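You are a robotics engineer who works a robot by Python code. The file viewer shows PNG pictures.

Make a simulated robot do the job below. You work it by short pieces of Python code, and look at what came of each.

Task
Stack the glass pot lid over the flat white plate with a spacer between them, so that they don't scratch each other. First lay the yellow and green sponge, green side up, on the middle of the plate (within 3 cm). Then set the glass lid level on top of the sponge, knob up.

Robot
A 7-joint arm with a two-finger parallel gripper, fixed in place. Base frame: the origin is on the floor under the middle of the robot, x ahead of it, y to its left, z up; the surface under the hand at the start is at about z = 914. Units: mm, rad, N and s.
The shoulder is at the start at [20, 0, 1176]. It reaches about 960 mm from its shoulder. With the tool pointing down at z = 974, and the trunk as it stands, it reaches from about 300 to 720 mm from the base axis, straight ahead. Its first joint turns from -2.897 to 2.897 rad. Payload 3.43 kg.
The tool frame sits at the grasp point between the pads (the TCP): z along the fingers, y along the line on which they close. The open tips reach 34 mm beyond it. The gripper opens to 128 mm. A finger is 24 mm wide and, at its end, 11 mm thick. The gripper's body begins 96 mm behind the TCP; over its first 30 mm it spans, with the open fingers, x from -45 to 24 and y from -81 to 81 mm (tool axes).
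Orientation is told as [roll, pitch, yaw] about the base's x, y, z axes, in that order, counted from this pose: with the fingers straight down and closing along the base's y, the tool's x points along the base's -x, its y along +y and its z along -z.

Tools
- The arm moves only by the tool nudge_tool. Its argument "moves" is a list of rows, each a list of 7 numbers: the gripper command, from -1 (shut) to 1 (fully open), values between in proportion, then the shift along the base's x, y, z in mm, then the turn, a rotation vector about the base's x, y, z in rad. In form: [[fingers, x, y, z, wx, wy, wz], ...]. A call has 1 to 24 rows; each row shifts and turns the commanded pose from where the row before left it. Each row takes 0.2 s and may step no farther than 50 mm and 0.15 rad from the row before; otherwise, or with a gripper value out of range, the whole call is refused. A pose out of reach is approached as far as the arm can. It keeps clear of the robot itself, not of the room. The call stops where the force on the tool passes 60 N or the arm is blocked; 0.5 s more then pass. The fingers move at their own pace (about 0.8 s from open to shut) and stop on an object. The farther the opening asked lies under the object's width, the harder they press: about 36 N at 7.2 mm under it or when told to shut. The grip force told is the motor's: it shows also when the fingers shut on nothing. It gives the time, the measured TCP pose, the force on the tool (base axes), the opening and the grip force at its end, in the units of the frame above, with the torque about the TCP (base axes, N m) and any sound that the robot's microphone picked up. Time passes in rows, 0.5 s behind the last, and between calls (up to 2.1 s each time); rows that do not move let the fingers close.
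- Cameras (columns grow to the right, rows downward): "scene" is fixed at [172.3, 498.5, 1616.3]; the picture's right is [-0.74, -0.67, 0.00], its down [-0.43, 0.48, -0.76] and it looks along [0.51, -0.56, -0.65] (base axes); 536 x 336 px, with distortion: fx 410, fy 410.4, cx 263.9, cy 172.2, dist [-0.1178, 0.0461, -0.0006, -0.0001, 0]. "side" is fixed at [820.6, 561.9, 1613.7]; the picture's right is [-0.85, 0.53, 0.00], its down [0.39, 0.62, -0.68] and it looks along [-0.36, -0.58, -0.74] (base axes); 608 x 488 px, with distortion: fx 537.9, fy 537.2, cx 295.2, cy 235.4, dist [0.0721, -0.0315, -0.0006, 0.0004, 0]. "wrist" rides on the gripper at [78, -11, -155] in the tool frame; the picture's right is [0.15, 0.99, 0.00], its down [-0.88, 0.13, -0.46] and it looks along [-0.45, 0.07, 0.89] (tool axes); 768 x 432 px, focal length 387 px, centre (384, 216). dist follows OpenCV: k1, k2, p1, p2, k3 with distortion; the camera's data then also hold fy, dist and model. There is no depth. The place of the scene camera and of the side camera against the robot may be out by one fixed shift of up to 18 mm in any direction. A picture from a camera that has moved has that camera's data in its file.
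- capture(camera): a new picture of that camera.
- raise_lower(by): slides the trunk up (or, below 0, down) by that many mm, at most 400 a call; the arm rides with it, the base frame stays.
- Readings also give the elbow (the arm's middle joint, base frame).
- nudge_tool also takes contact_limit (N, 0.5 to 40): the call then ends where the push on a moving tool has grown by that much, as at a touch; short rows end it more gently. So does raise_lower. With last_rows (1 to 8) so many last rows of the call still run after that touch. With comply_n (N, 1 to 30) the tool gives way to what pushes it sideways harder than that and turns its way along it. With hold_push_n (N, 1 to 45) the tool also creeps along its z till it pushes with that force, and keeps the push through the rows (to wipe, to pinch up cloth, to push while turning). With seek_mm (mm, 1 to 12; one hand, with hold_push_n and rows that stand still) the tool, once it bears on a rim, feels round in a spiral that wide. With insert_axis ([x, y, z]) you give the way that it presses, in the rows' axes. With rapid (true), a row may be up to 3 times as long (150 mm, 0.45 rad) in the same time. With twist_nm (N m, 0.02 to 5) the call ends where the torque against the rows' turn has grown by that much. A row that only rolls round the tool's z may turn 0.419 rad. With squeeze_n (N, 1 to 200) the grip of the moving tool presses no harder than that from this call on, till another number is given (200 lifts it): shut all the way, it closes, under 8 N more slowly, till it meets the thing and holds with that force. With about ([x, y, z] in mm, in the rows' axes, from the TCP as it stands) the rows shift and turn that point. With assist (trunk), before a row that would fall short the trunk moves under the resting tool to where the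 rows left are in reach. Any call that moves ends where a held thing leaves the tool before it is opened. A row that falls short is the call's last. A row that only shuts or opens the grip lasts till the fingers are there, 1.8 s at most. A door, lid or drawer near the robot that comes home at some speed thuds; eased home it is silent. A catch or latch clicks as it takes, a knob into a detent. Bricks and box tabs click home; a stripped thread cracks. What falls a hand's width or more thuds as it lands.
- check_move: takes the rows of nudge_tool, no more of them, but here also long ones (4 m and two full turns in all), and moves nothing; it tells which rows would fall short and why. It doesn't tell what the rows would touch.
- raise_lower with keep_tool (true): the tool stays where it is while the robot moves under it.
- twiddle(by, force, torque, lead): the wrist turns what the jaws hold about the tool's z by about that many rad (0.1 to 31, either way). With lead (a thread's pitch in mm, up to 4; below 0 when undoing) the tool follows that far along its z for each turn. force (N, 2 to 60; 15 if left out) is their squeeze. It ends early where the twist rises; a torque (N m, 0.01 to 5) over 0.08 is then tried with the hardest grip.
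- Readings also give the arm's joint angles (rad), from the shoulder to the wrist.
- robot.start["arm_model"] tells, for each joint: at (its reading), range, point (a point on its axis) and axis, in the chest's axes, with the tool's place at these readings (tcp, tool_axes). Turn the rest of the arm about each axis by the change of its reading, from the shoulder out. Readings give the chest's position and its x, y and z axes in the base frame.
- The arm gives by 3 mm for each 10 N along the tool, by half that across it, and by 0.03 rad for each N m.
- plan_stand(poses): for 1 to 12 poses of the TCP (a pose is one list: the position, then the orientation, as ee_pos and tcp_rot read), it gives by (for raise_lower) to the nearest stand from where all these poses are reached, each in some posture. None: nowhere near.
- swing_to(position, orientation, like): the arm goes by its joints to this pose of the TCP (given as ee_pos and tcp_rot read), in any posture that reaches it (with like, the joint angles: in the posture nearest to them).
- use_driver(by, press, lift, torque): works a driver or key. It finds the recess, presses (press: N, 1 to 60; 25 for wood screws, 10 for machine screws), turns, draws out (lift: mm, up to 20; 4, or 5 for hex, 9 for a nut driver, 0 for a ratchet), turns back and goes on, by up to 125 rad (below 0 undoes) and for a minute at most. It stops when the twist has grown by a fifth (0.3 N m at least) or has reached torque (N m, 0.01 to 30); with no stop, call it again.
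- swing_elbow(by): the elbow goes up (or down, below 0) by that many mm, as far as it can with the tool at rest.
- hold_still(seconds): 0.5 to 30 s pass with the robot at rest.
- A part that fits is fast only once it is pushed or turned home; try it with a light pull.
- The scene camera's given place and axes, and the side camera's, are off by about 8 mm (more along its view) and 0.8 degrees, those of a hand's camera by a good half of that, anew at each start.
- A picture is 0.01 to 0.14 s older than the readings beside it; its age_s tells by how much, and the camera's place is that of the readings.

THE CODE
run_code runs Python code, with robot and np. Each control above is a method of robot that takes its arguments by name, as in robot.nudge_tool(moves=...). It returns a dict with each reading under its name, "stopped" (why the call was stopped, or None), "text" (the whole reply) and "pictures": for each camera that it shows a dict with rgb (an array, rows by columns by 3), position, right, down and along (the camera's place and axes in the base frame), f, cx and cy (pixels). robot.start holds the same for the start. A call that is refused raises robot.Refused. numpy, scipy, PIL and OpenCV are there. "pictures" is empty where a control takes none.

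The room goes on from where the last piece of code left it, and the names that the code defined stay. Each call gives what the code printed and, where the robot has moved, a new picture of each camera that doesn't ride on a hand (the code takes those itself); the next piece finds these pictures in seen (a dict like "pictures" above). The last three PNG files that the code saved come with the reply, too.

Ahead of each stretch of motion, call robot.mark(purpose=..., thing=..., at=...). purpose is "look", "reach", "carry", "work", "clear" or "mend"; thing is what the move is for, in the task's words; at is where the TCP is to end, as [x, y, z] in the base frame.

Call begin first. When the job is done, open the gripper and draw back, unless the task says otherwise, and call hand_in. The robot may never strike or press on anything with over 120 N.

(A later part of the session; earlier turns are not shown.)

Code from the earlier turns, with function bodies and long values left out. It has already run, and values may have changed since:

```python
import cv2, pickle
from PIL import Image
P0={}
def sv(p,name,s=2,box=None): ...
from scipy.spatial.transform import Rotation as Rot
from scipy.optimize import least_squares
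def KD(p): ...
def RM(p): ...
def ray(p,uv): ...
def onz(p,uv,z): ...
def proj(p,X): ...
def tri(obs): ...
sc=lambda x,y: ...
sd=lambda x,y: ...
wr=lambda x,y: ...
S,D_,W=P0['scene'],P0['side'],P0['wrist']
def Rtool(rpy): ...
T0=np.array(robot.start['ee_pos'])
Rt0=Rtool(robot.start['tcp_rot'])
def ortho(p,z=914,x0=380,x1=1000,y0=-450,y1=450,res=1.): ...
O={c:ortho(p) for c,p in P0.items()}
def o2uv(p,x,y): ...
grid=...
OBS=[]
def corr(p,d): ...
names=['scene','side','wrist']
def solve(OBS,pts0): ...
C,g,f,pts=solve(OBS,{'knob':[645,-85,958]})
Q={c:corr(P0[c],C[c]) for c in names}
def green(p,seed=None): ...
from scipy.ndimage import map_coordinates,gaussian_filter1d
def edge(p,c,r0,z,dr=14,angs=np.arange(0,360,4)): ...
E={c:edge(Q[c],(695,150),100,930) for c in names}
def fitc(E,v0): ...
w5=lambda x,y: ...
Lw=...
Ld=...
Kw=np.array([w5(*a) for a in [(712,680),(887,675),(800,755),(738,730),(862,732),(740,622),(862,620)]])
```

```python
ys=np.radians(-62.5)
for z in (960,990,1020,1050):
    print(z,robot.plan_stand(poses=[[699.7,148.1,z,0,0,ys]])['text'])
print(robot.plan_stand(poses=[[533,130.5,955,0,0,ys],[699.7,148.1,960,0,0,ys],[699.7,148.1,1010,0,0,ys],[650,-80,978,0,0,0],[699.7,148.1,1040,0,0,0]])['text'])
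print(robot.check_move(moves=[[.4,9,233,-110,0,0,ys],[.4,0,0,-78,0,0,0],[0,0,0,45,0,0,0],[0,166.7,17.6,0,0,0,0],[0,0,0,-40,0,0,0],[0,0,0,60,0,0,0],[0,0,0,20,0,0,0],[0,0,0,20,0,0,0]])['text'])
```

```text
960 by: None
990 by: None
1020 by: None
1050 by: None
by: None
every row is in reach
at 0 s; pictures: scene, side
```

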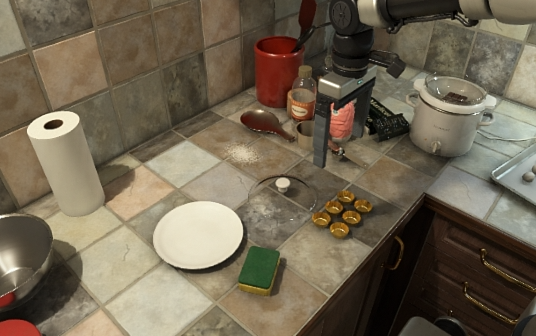

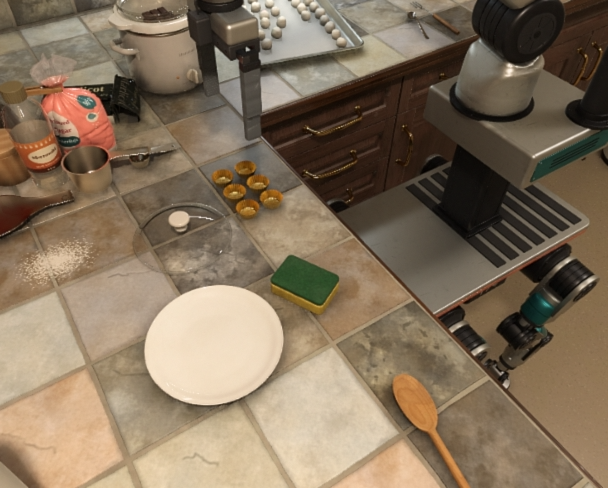

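```python
from scipy.spatial.transform import Slerp
last=robot.start
def G(w): return float(np.clip(w/64-1,-1,1))
def mkrows(way,rpy,g0,g1=None,step=40,rnd=30,n=None,start=None):
    p0=np.array(last['ee_pos'] if start is None else start[0],float);r0=Rot.from_euler('xyz',last['tcp_rot'] if start is None else start[1]);r1=Rot.from_euler('xyz',rpy)
    w=[p0]+[np.array(a,float) for a in way];pts=[p0]
    for i in range(1,len(w)-1):
        a=w[i-1]-w[i];b=w[i+1]-w[i];la,lb=np.linalg.norm(a),np.linalg.norm(b)
        A=w[i]+a/la*min(rnd,la/2);B=w[i]+b/lb*min(rnd,lb/2)
        pts+=[(1-t)**2*A+2*t*(1-t)*w[i]+t*t*B for t in np.linspace(0,1,20)]
    pts=np.array(pts+[w[-1]]);s=np.r_[0,np.cumsum(np.linalg.norm(np.diff(pts,axis=0),axis=1))]
    rv=(r1*r0.inv()).as_rotvec()
    if n is None: n=int(max(3,np.ceil(1.5*s[-1]/step),np.ceil(1.5*np.linalg.norm(rv)/.13)))
    t=np.linspace(0,1,n+1);u=3*t*t-2*t**3
    X=np.c_[[np.interp(u*s[-1],s,pts[:,k]) for k in range(3)]].T
    if g1 is None:g1=g0
    return [[float(g0+(g1-g0)*min(1,2*t[i+1]))]+list(map(float,X[i+1]-X[i]))+list(map(float,rv*(u[i+1]-u[i]))) for i in range(n)]
def go(rows,**k):
    global last
    last=robot.nudge_tool(moves=rows,**k);print(last['text']);return last
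rs=[0,-.12,np.radians(27.5)]
zt=Rtool(rs)[:,2]
Tg=np.array([533,130.5,934.5])-22*zt
print(Tg,robot.plan_stand(poses=[list(Tg)+rs,[697,147,963]+rs,[697,147,1040]+rs])['text'])
robot.mark(purpose='reach',thing='yellow and green sponge',at=list(map(float,Tg)))
go(mkrows([Tg+[0,0,62]],rs,1))
W1=robot.capture(camera='wrist')['pictures']['wrist'];L1=last
sv(W1,'w.png',2)
q=corr(W1,C['wrist'])
for z in (941,944,947): print(z,cv2.minAreaRect(onz(q,green(q),z)[:,:2].astype(np.float32)))
```

```text
[530.7 129.3 956.3] by: 0.0
clock: 2.5
ee_pos: [529.1, 129.5, 1018.8]
tcp_rot: [-0.001, -0.118, 0.475]
force: [0.3, 0.1, -0.3]
wrist_torque: [-0.01, 0.01, 0.05]
grip_width: 128.0
finger_force: 0.0
joint angles: [-0.073, 0.524, 0.209, 1.777, -0.113, 0.738, -0.148]
elbow: [229.6, 19.7, 1467.3]
joints allow a turn about the tool's z of: [4.014, -3.491]
trunk travel left (down, up): [-240.0, 84.0]
chest position: [-1.3, 0.1, 1176.7]
chest axes: [[1.0, 0.0, 0.0001], [0.0, 1.0, 0.0], [-0.0001, 0.0, 1.0]]
941 ((530.7449951171875, 134.1204071044922), (65.53349304199219, 95.17081451416016), 27.488927841186523)
944 ((529.670166015625, 133.37242126464844), (64.60176849365234, 93.81784057617188), 27.48887062072754)
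947 ((528.5952758789062, 132.62440490722656), (63.670101165771484, 92.46484375), 27.48894500732422)
at 3 s; pictures: scene, side, w.png
```

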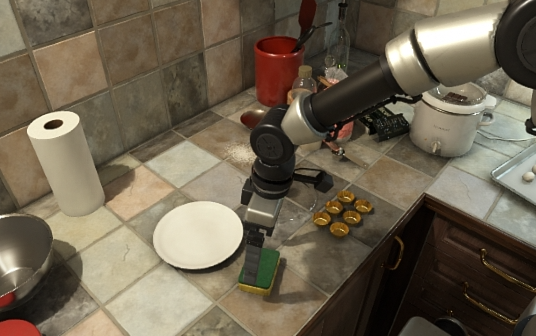

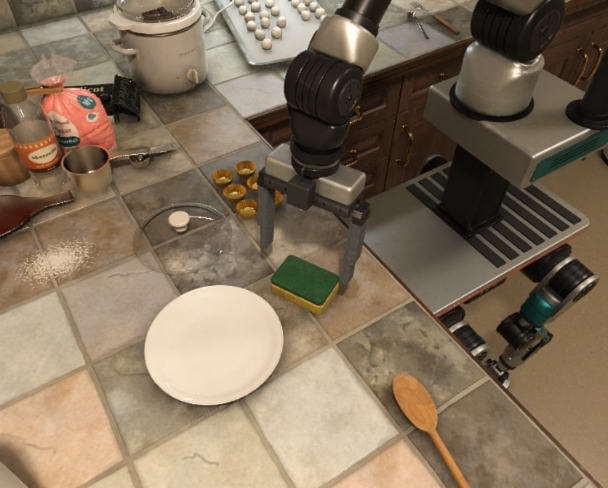

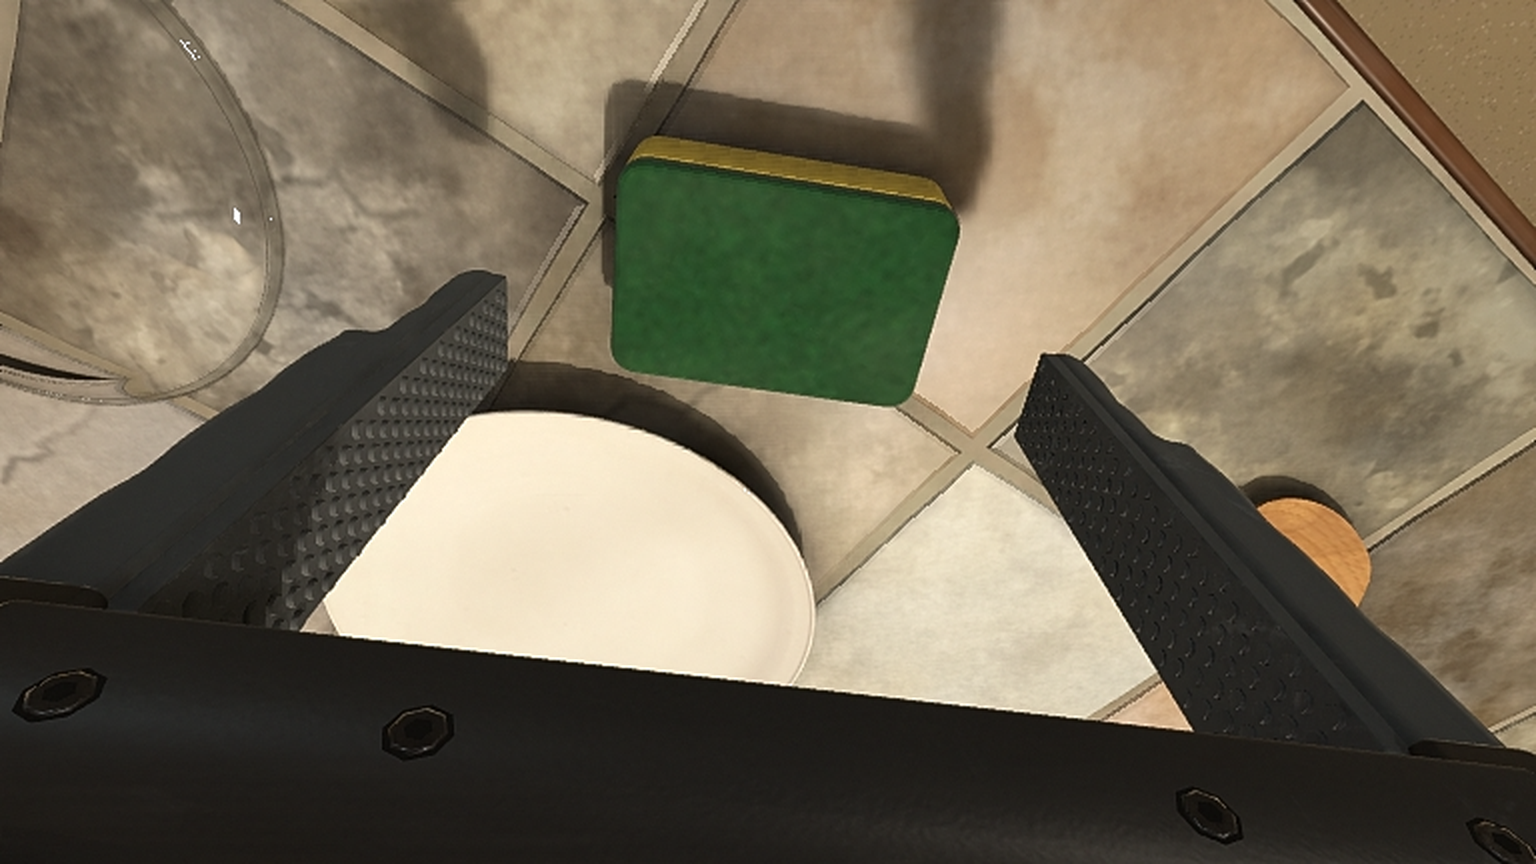

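```python
print(onz(q,[wr(601,198),wr(974,450)],914))
T1=np.array(L1['ee_pos']);Rt1=Rtool(L1['tcp_rot'])
print('cam in tool',(W1['position']-T1)@Rt1,(W['position']-T0)@Rt0)
def overlay(p,Xs,name,box,s):
    im=Image.fromarray(np.asarray(p['rgb']).astype(np.uint8)).crop(box);im=np.array(im.resize((int(im.width*s),int(im.height*s)),Image.LANCZOS))
    for uv in proj(p,Xs):
        a=(uv-box[:2]+.5)*s-.5;cv2.circle(im,(int(round(a[0])),int(round(a[1]))),2,(255,0,0),-1)
    Image.fromarray(im).save(name)
tips=[T1+Rt1@np.array([x,y,34]) for x in(-12,12) for y in(-75,-64,64,75)]
S1,D1=seen['scene'],seen['side']
overlay(corr(S1,C['scene']),tips,'a.png',(220,210,300,305),10)
overlay(corr(D1,C['side']),tips,'b.png',(245,220,375,325),9)
```

```text
[[546.8  78.7 914. ]
 [547.3 237.5 914. ]]
cam in tool [  80.7  -11.5 -153.8] [  79.3  -13.8 -154.1]
at 3 s; pictures: a.png, b.png
```

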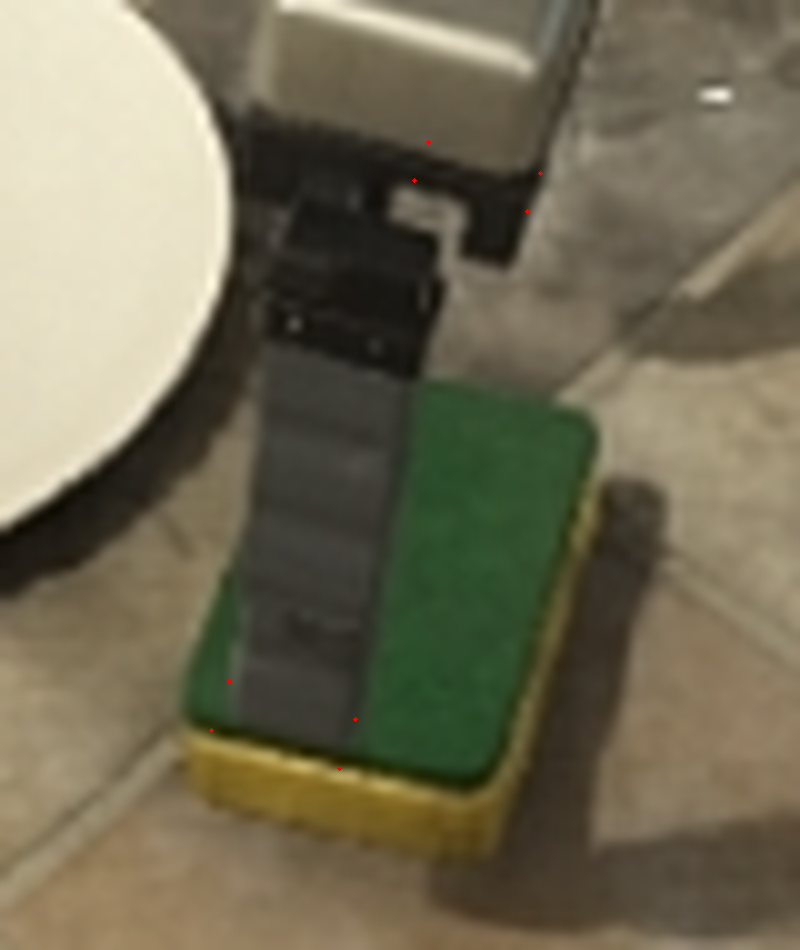

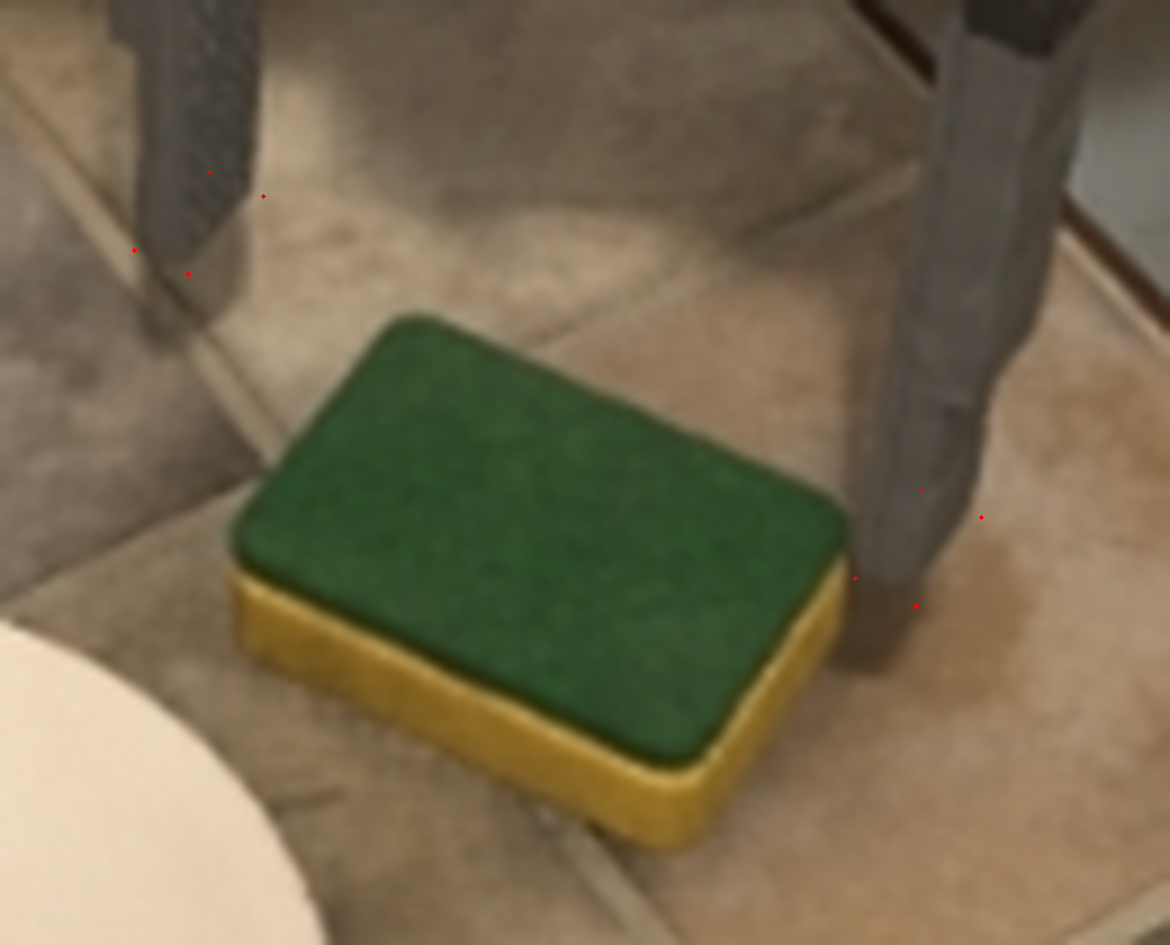

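```python
r=robot.capture(camera='wrist');print(r['text']);print(r.keys());p=r['pictures']['wrist']
np.set_printoptions(precision=4,suppress=True)
print(p['position'],W1['position'])
print(RM(W1)@Rt1,RM(W)@Rt0)
np.set_printoptions(precision=1,suppress=True)
```

```text
taken
dict_keys(['stopped', 'text', 'taken', 'pictures'])
[ 446.9   74.5 1162. ] [ 446.9   74.5 1162. ]
[[ 0.1491  0.9888 -0.0016]
 [-0.8794  0.1319 -0.4574]
 [-0.452   0.0695  0.8892]] [[ 0.1435  0.9896 -0.0001]
 [-0.88    0.1275 -0.4576]
 [-0.4528  0.0657  0.8892]]
at 3 s; pictures: none, as the robot has not moved
```

```python
camT=(Q['wrist']['position']-T0)@Rt0;camR=RM(Q['wrist'])@Rt0
def wq(p,L):
    R=Rtool(L['tcp_rot']);q=dict(p);q['position']=np.array(L['ee_pos'])+R@camT;q['right'],q['down'],q['along']=camR@R.T;return q
q1=wq(W1,L1)
print(cv2.minAreaRect(onz(q1,green(q1),944)[:,:2].astype(np.float32)))
Tg=np.array([532.5,131.5,934.5])-22*zt
robot.mark(purpose='reach',thing='yellow and green sponge',at=list(map(float,Tg)))
rows=mkrows([Tg],rs,1,n=5)+[[1,0,0,0,0,0,0],[-1,0,0,0,0,0,0]]
go(rows,squeeze_n=8)
W2=robot.capture(camera='wrist')['pictures']['wrist'];L2=last
sv(W2,'w.png',2)
```

```text
((532.6388549804688, 131.42929077148438), (64.8010025024414, 94.05765533447266), 27.166950225830078)
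clock: 7.7
ee_pos: [529.8, 128.1, 957.0]
tcp_rot: [0.004, -0.126, 0.485]
force: [0.4, -0.8, 0.1]
mean force: [0.01, 0.05, 0.07]
wrist_torque: [-0.01, -0.01, 0.05]
grip_width: 80.7
finger_force: 4.6
joint angles: [-0.08, 0.632, 0.192, 1.806, -0.136, 0.595, -0.148]
elbow: [259.6, 24.6, 1447.8]
joints allow a turn about the tool's z of: [4.014, -3.491]
trunk travel left (down, up): [-240.0, 84.0]
chest position: [-1.2, 0.1, 1176.7]
chest axes: [[1.0, 0.0, 0.0], [0.0, 1.0, 0.0], [0.0, 0.0, 1.0]]
at 8 s; pictures: scene, side, w.png
```

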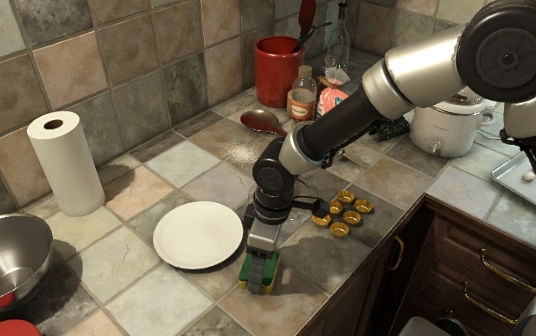

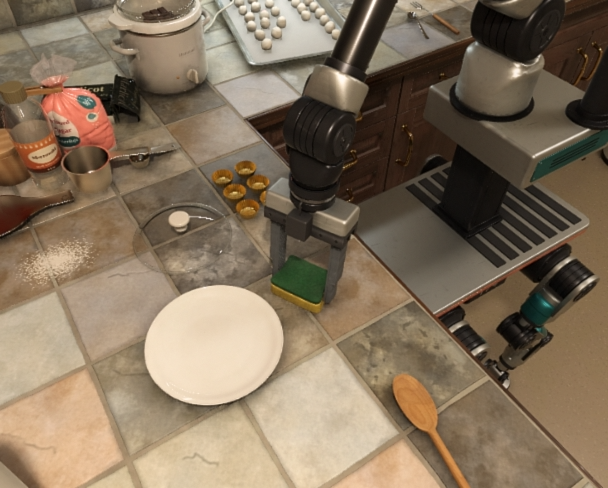

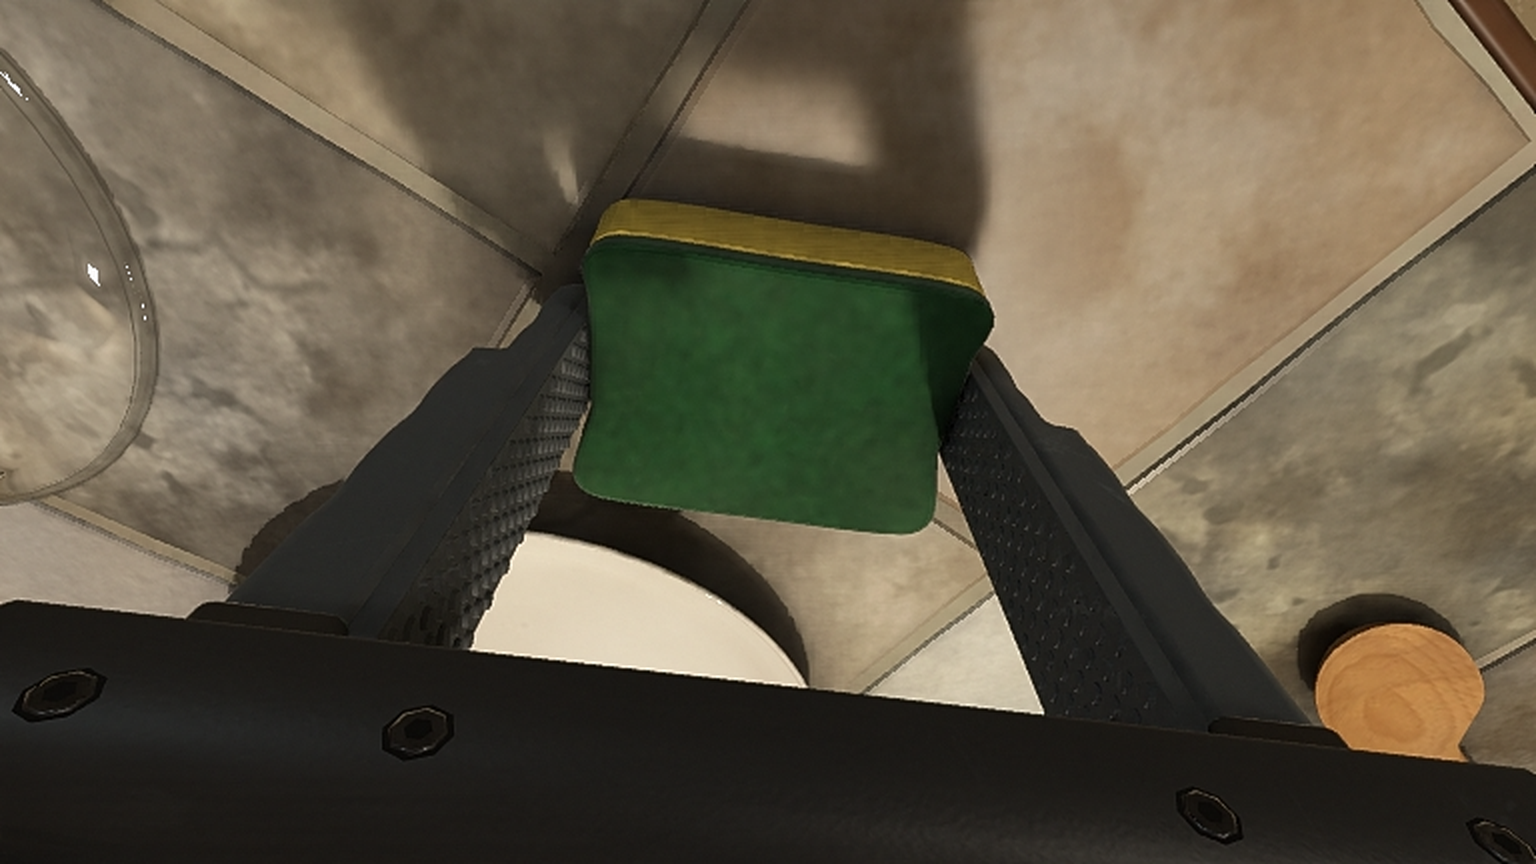

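```python
E1=edge(q1,(699.7,148.1),99,934.5,dr=7)
print(fitc([(Q[c],E[c]) for c in names]+[(q1,E1)],[699,148,934,99]))
Tp=np.array([696.3,146.7,964.])
robot.mark(purpose='carry',thing='yellow and green sponge',at=list(map(float,Tp)))
p=np.array(last['ee_pos'])
go(mkrows([[p[0],p[1],1005],[Tp[0],Tp[1],1005],[Tp[0],Tp[1],978]],rs,-1,step=30,rnd=35),squeeze_n=6)
W3=robot.capture(camera='wrist')['pictures']['wrist'];L3=last
sv(W3,'w.png',2)
q3=wq(W3,L3);zz=944+L3['ee_pos'][2]-L2['ee_pos'][2]
print(cv2.minAreaRect(onz(q3,green(q3),zz)[:,:2].astype(np.float32)))
E3=edge(q3,(699.7,148.1),99,934.5,dr=7)
def fit2(q,e,z,v0):
    X=onz(q,e,z)[:,:2];return least_squares(lambda v:np.linalg.norm(X-v[:2],axis=1)-v[2],v0,loss='cauchy',f_scale=.7).x
print(len(E3),fit2(q3,E3,934.5,[700,148,99]))
```

```text
(array([699.6, 148.3, 934.7,  99.1]), np.float64(0.34335445208111537))
clock: 10.6
ee_pos: [697.4, 149.3, 978.3]
tcp_rot: [-0.003, -0.123, 0.479]
force: [-0.8, 0.2, 0.1]
wrist_torque: [0.01, 0.01, 0.0]
grip_width: 86.7
finger_force: 3.0
joint angles: [-0.126, 1.037, 0.18, 0.939, -0.141, 1.058, -0.209]
elbow: [344.5, 48.8, 1326.8]
joints allow a turn about the tool's z of: [3.491, -3.142]
trunk travel left (down, up): [-240.0, 84.0]
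chest position: [-1.2, -0.0, 1176.7]
chest axes: [[1.0, 0.0, 0.0], [0.0, 1.0, 0.0001], [0.0, -0.0001, 1.0]]
((700.1640625, 150.1785888671875), (66.17951965332031, 88.40996551513672), 27.383766174316406)
49 [699.9 149.9  98.7]
at 11 s; pictures: scene, side, w.png
```

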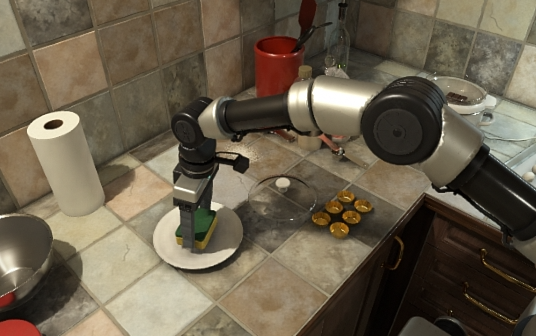

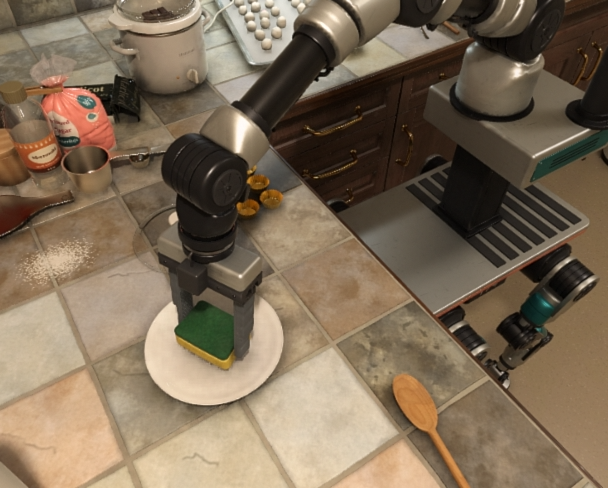

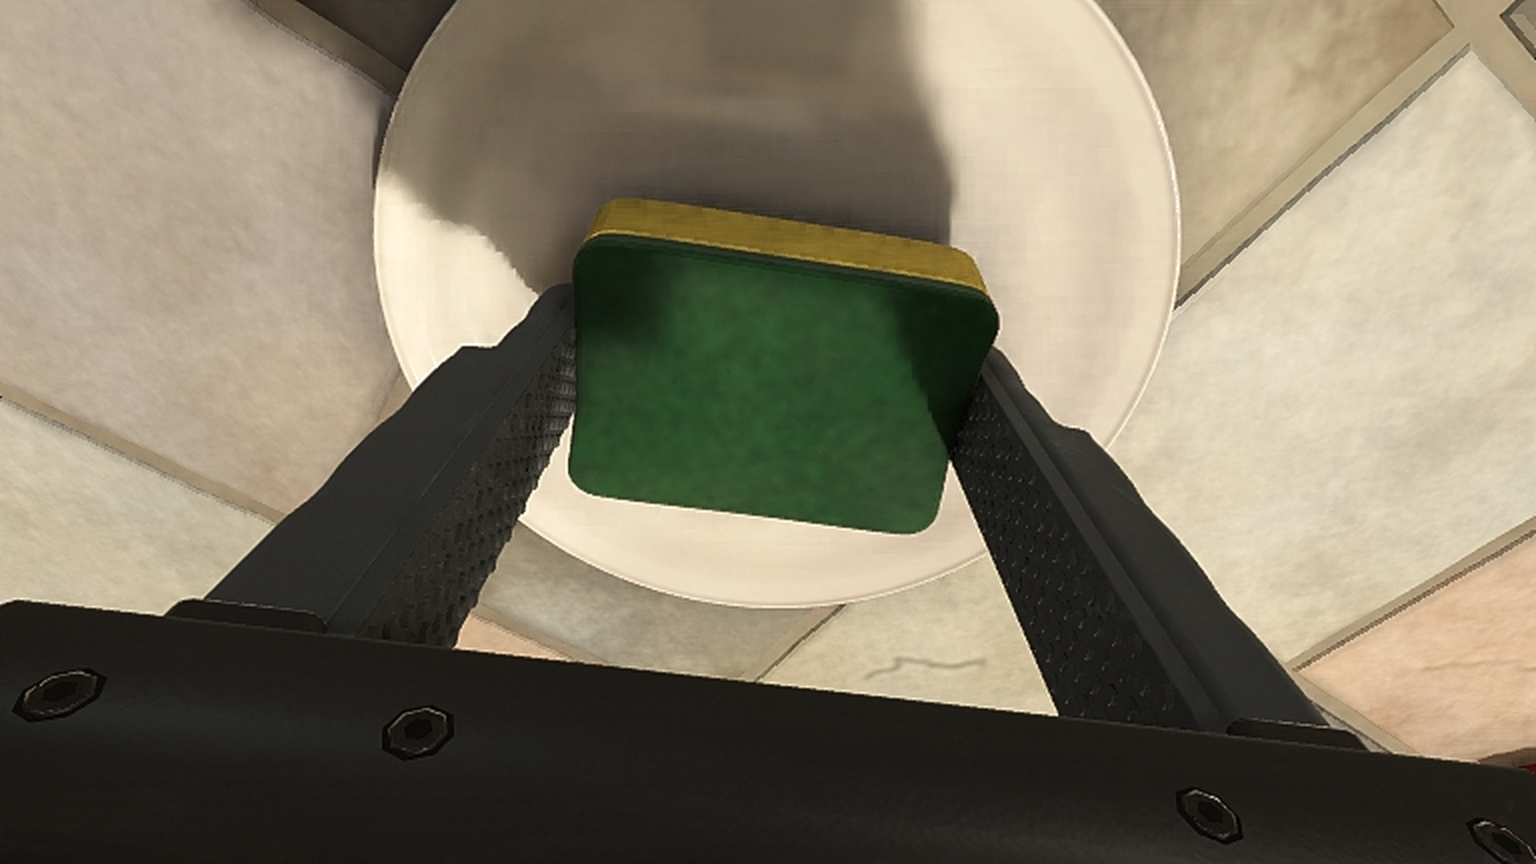

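```python
robot.mark(purpose='carry',thing='yellow and green sponge',at=[697.,149.,962.])
go([[-1,0,0,-d,0,0,0] for d in (4,4,3,2.5,2,2)],contact_limit=2)
W4=robot.capture(camera='wrist')['pictures']['wrist'];L4=last
sv(W4,'w.png',2)
sv(robot.capture(camera='side')['pictures']['side'],'a.png',6,(135,270,295,415))
sv(robot.capture(camera='scene')['pictures']['scene'],'b.png',8,(145,185,255,280))
```

```text
clock: 12.6
ee_pos: [697.1, 148.7, 961.7]
tcp_rot: [-0.001, -0.122, 0.482]
force: [1.4, -0.2, 1.6]
wrist_torque: [0.01, -0.04, -0.02]
grip_width: 86.7
finger_force: 3.3
joint angles: [-0.126, 1.059, 0.178, 0.944, -0.143, 1.03, -0.211]
elbow: [345.5, 47.1, 1322.1]
joints allow a turn about the tool's z of: [3.491, -3.142]
trunk travel left (down, up): [-240.0, 84.0]
chest position: [-1.3, 0.1, 1176.7]
chest axes: [[1.0, 0.0, 0.0001], [0.0, 1.0, 0.0], [-0.0001, 0.0, 1.0]]
stopped in row 6: the force on the tool changed by as much as was asked; the commanded pose now lies on the row's line, as far along as the tool got
at 13 s; pictures: scene, side, w.png, a.png, b.png
```

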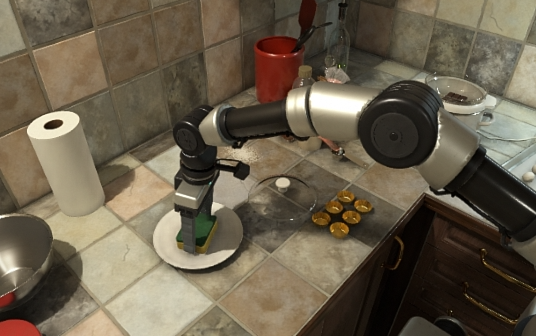

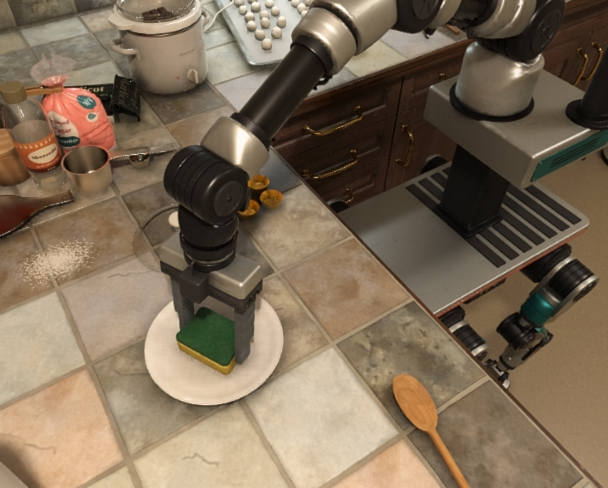

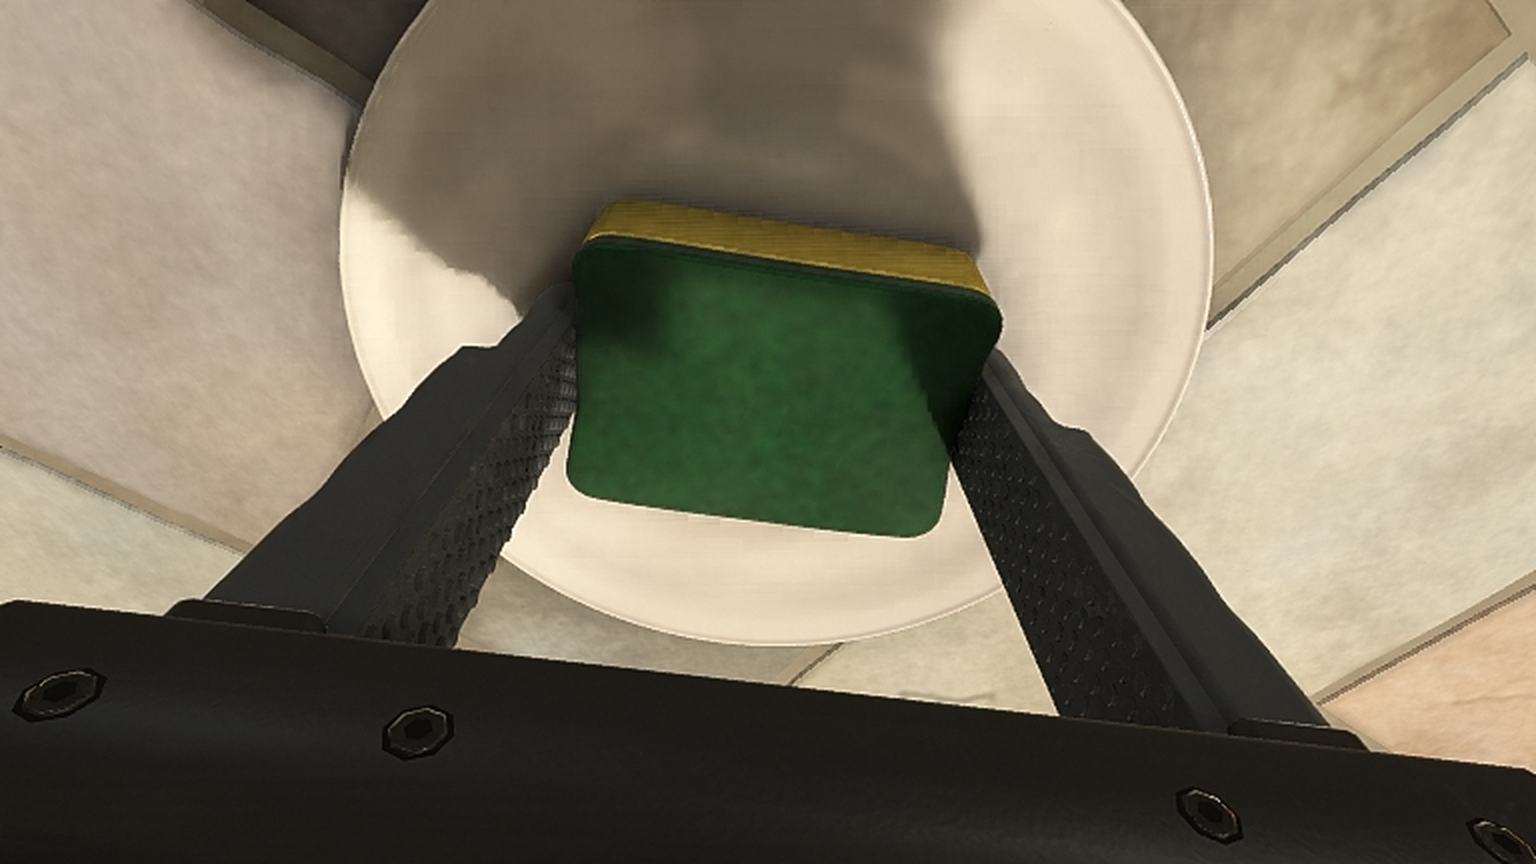

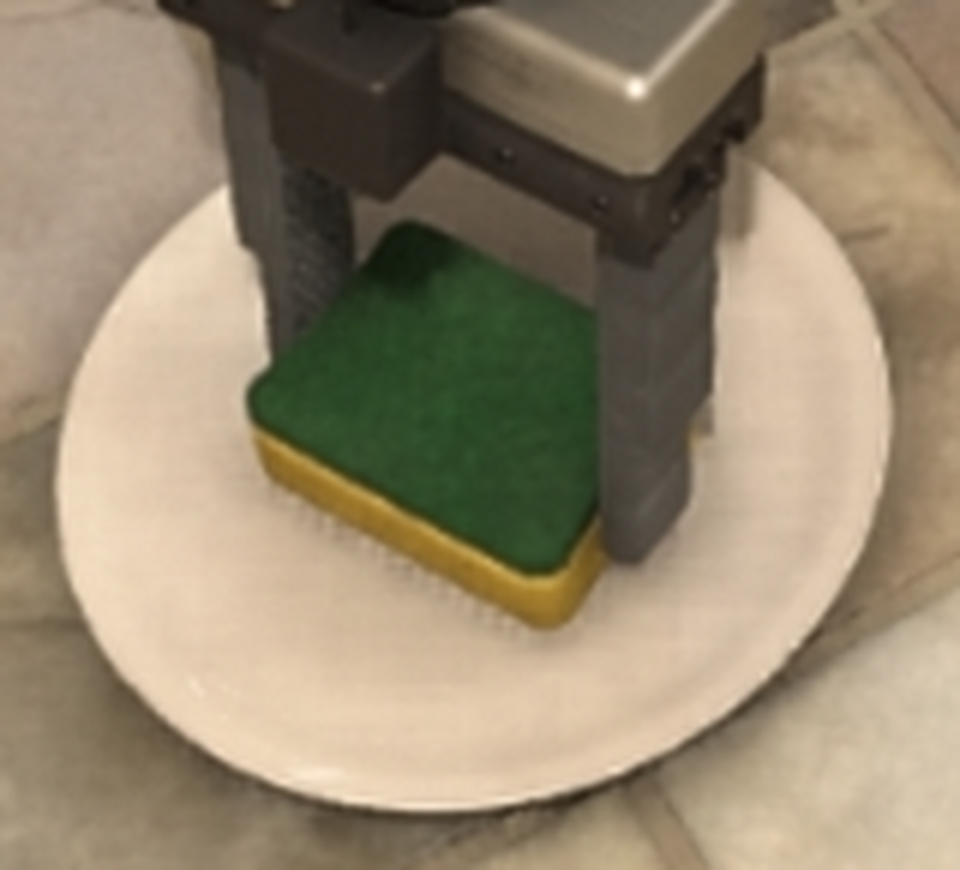

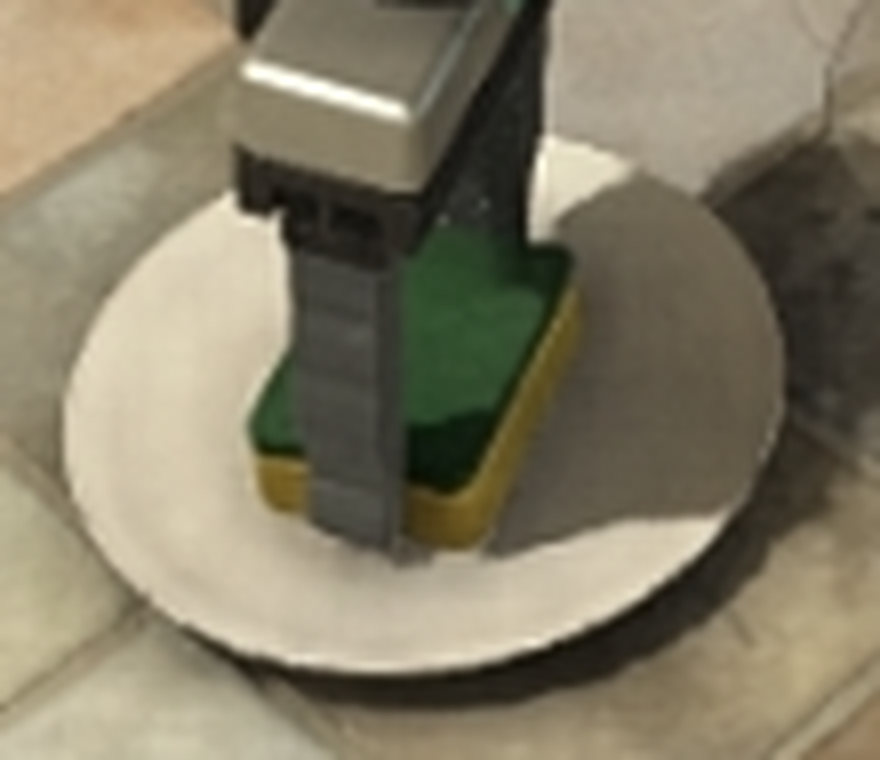

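```python
p=np.array(last['ee_pos'])
robot.mark(purpose='clear',thing='yellow and green sponge',at=[float(p[0]),float(p[1]),float(p[2])])
go([[G(114),0,0,0,0,0,0]],squeeze_n=200)
Tk=np.array([650,-80,959.])-21*zt
robot.mark(purpose='reach',thing='glass pot lid',at=list(map(float,Tk)))
assert last['grip_width']>105
rows=mkrows([[p[0],p[1],1025],[Tk[0],Tk[1],1020]],rs,G(114),step=38,rnd=30)
z=p[2]
for r_ in rows:
    if z>1020: r_[0]=G(66)
    z+=r_[3]
go(rows)
W5=robot.capture(camera='wrist')['pictures']['wrist'];L5=last
q5=wq(W5,L5)
circ=lambda c,r,n=48:[[c[0]+r*np.cos(a),c[1]+r*np.sin(a),c[2]] for a in np.linspace(0,2*np.pi,n,endpoint=False)]
overlay(q5,circ([650,-80,916.4],85.7)+circ([650,-80,960],17.2,16),'w.png',(0,0,768,432),2)
```

```text
clock: 13.2
ee_pos: [697.0, 148.7, 961.6]
tcp_rot: [0.0, -0.123, 0.479]
force: [-0.1, 0.8, -0.2]
mean force: [-0.11, -0.21, 0.47]
wrist_torque: [-0.02, -0.02, 0.0]
grip_width: 114.5
finger_force: 0.1
joint angles: [-0.126, 1.059, 0.178, 0.946, -0.143, 1.03, -0.211]
elbow: [345.5, 47.1, 1322.1]
joints allow a turn about the tool's z of: [3.491, -3.142]
trunk travel left (down, up): [-240.0, 84.0]
chest position: [-1.2, 0.1, 1176.7]
chest axes: [[1.0, 0.0, 0.0], [0.0, 1.0, 0.0], [0.0, 0.0, 1.0]]
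clock: 16.1
ee_pos: [648.2, -81.1, 1019.9]
tcp_rot: [-0.003, -0.119, 0.484]
force: [1.0, -0.5, -0.7]
wrist_torque: [-0.04, 0.04, 0.0]
grip_width: 65.9
finger_force: 0.1
joint angles: [0.271, 0.801, 0.199, 1.267, -0.091, 0.984, -0.576]
elbow: [296.5, -69.3, 1397.6]
joints allow a turn about the tool's z of: [4.014, -2.793]
trunk travel left (down, up): [-240.0, 84.0]
chest position: [-1.2, 0.1, 1176.7]
chest axes: [[1.0, 0.0, 0.0], [0.0, 1.0, 0.0], [0.0, 0.0, 1.0]]
at 16 s; pictures: scene, side, w.png
```

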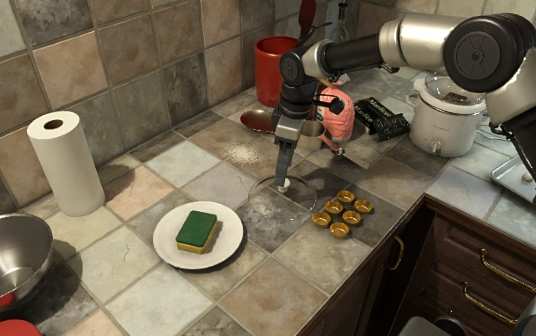

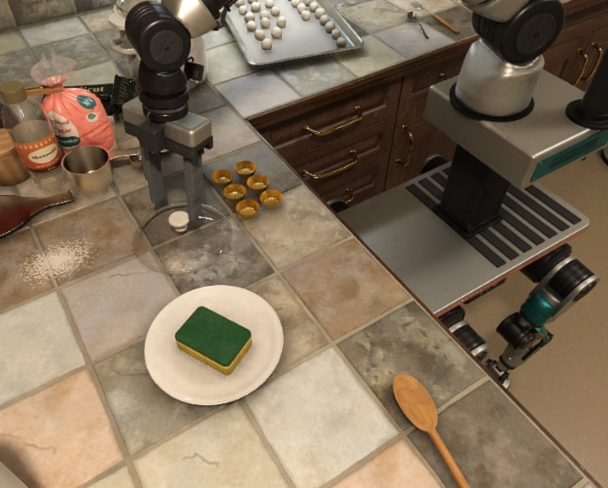

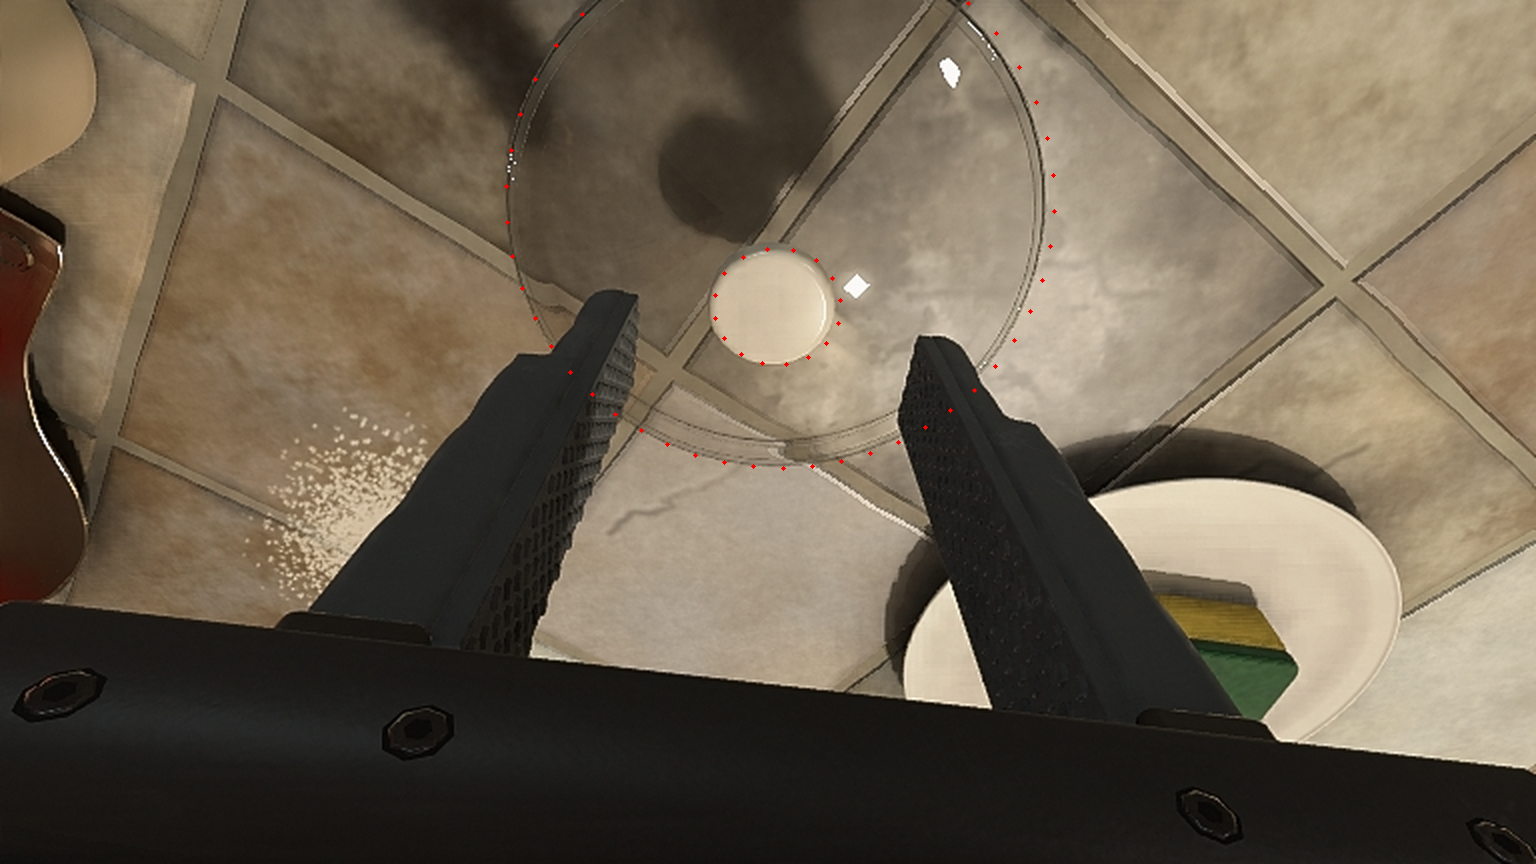

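```python
S5,D5=corr(seen['scene'],C['scene']),corr(seen['side'],C['side'])
for z in (947,950,953): print(z,[np.r_[r[0],r[1],r[2]] for r in [cv2.minAreaRect(onz(q,green(q),z)[:,:2].astype(np.float32)) for q in (S5,D5)]])
kn=onz(q5,[wr(772.5,306.5)],960)[0];print(kn)
Tk=np.array([kn[0],kn[1],959.])-20.5*zt
robot.mark(purpose='reach',thing='glass pot lid',at=list(map(float,Tk)))
go(mkrows([Tk],rs,G(66),n=5)+[[G(66),0,0,0,0,0,0],[-1,0,0,0,0,0,0]],squeeze_n=60)
W6=robot.capture(camera='wrist')['pictures']['wrist'];L6=last
sv(W6,'w.png',2)
sv(robot.capture(camera='side')['pictures']['side'],'a.png',8,(120,170,245,285))
```

```text
947 [array([703.2, 147.5,  62.7,  94.2,  26.9]), array([700.6, 147.1,  62.8,  93.1,  27.4])]
950 [array([700.8, 149.1,  62.4,  93.8,  26.9]), array([701.2, 148.9,  62.5,  92.7,  27.4])]
953 [array([698.4, 150.7,  62.1,  93.4,  26.9]), array([701.8, 150.8,  62.3,  92.2,  27.4])]
[650.1 -81.4 960. ]
clock: 17.9
ee_pos: [649.2, -82.5, 978.7]
tcp_rot: [0.0, -0.117, 0.473]
force: [-0.1, 0.7, 0.4]
mean force: [-0.29, -0.22, 0.2]
wrist_torque: [-0.18, 0.03, 0.03]
grip_width: 34.1
finger_force: 36.6
joint angles: [0.271, 0.862, 0.19, 1.283, -0.094, 0.911, -0.572]
elbow: [306.8, -74.5, 1384.2]
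joints allow a turn about the tool's z of: [4.189, -2.793]
trunk travel left (down, up): [-240.0, 84.0]
chest position: [-1.2, 0.1, 1176.7]
chest axes: [[1.0, 0.0, -0.0001], [0.0, 1.0, 0.0], [0.0001, 0.0, 1.0]]
at 18 s; pictures: scene, side, w.png, a.png
```

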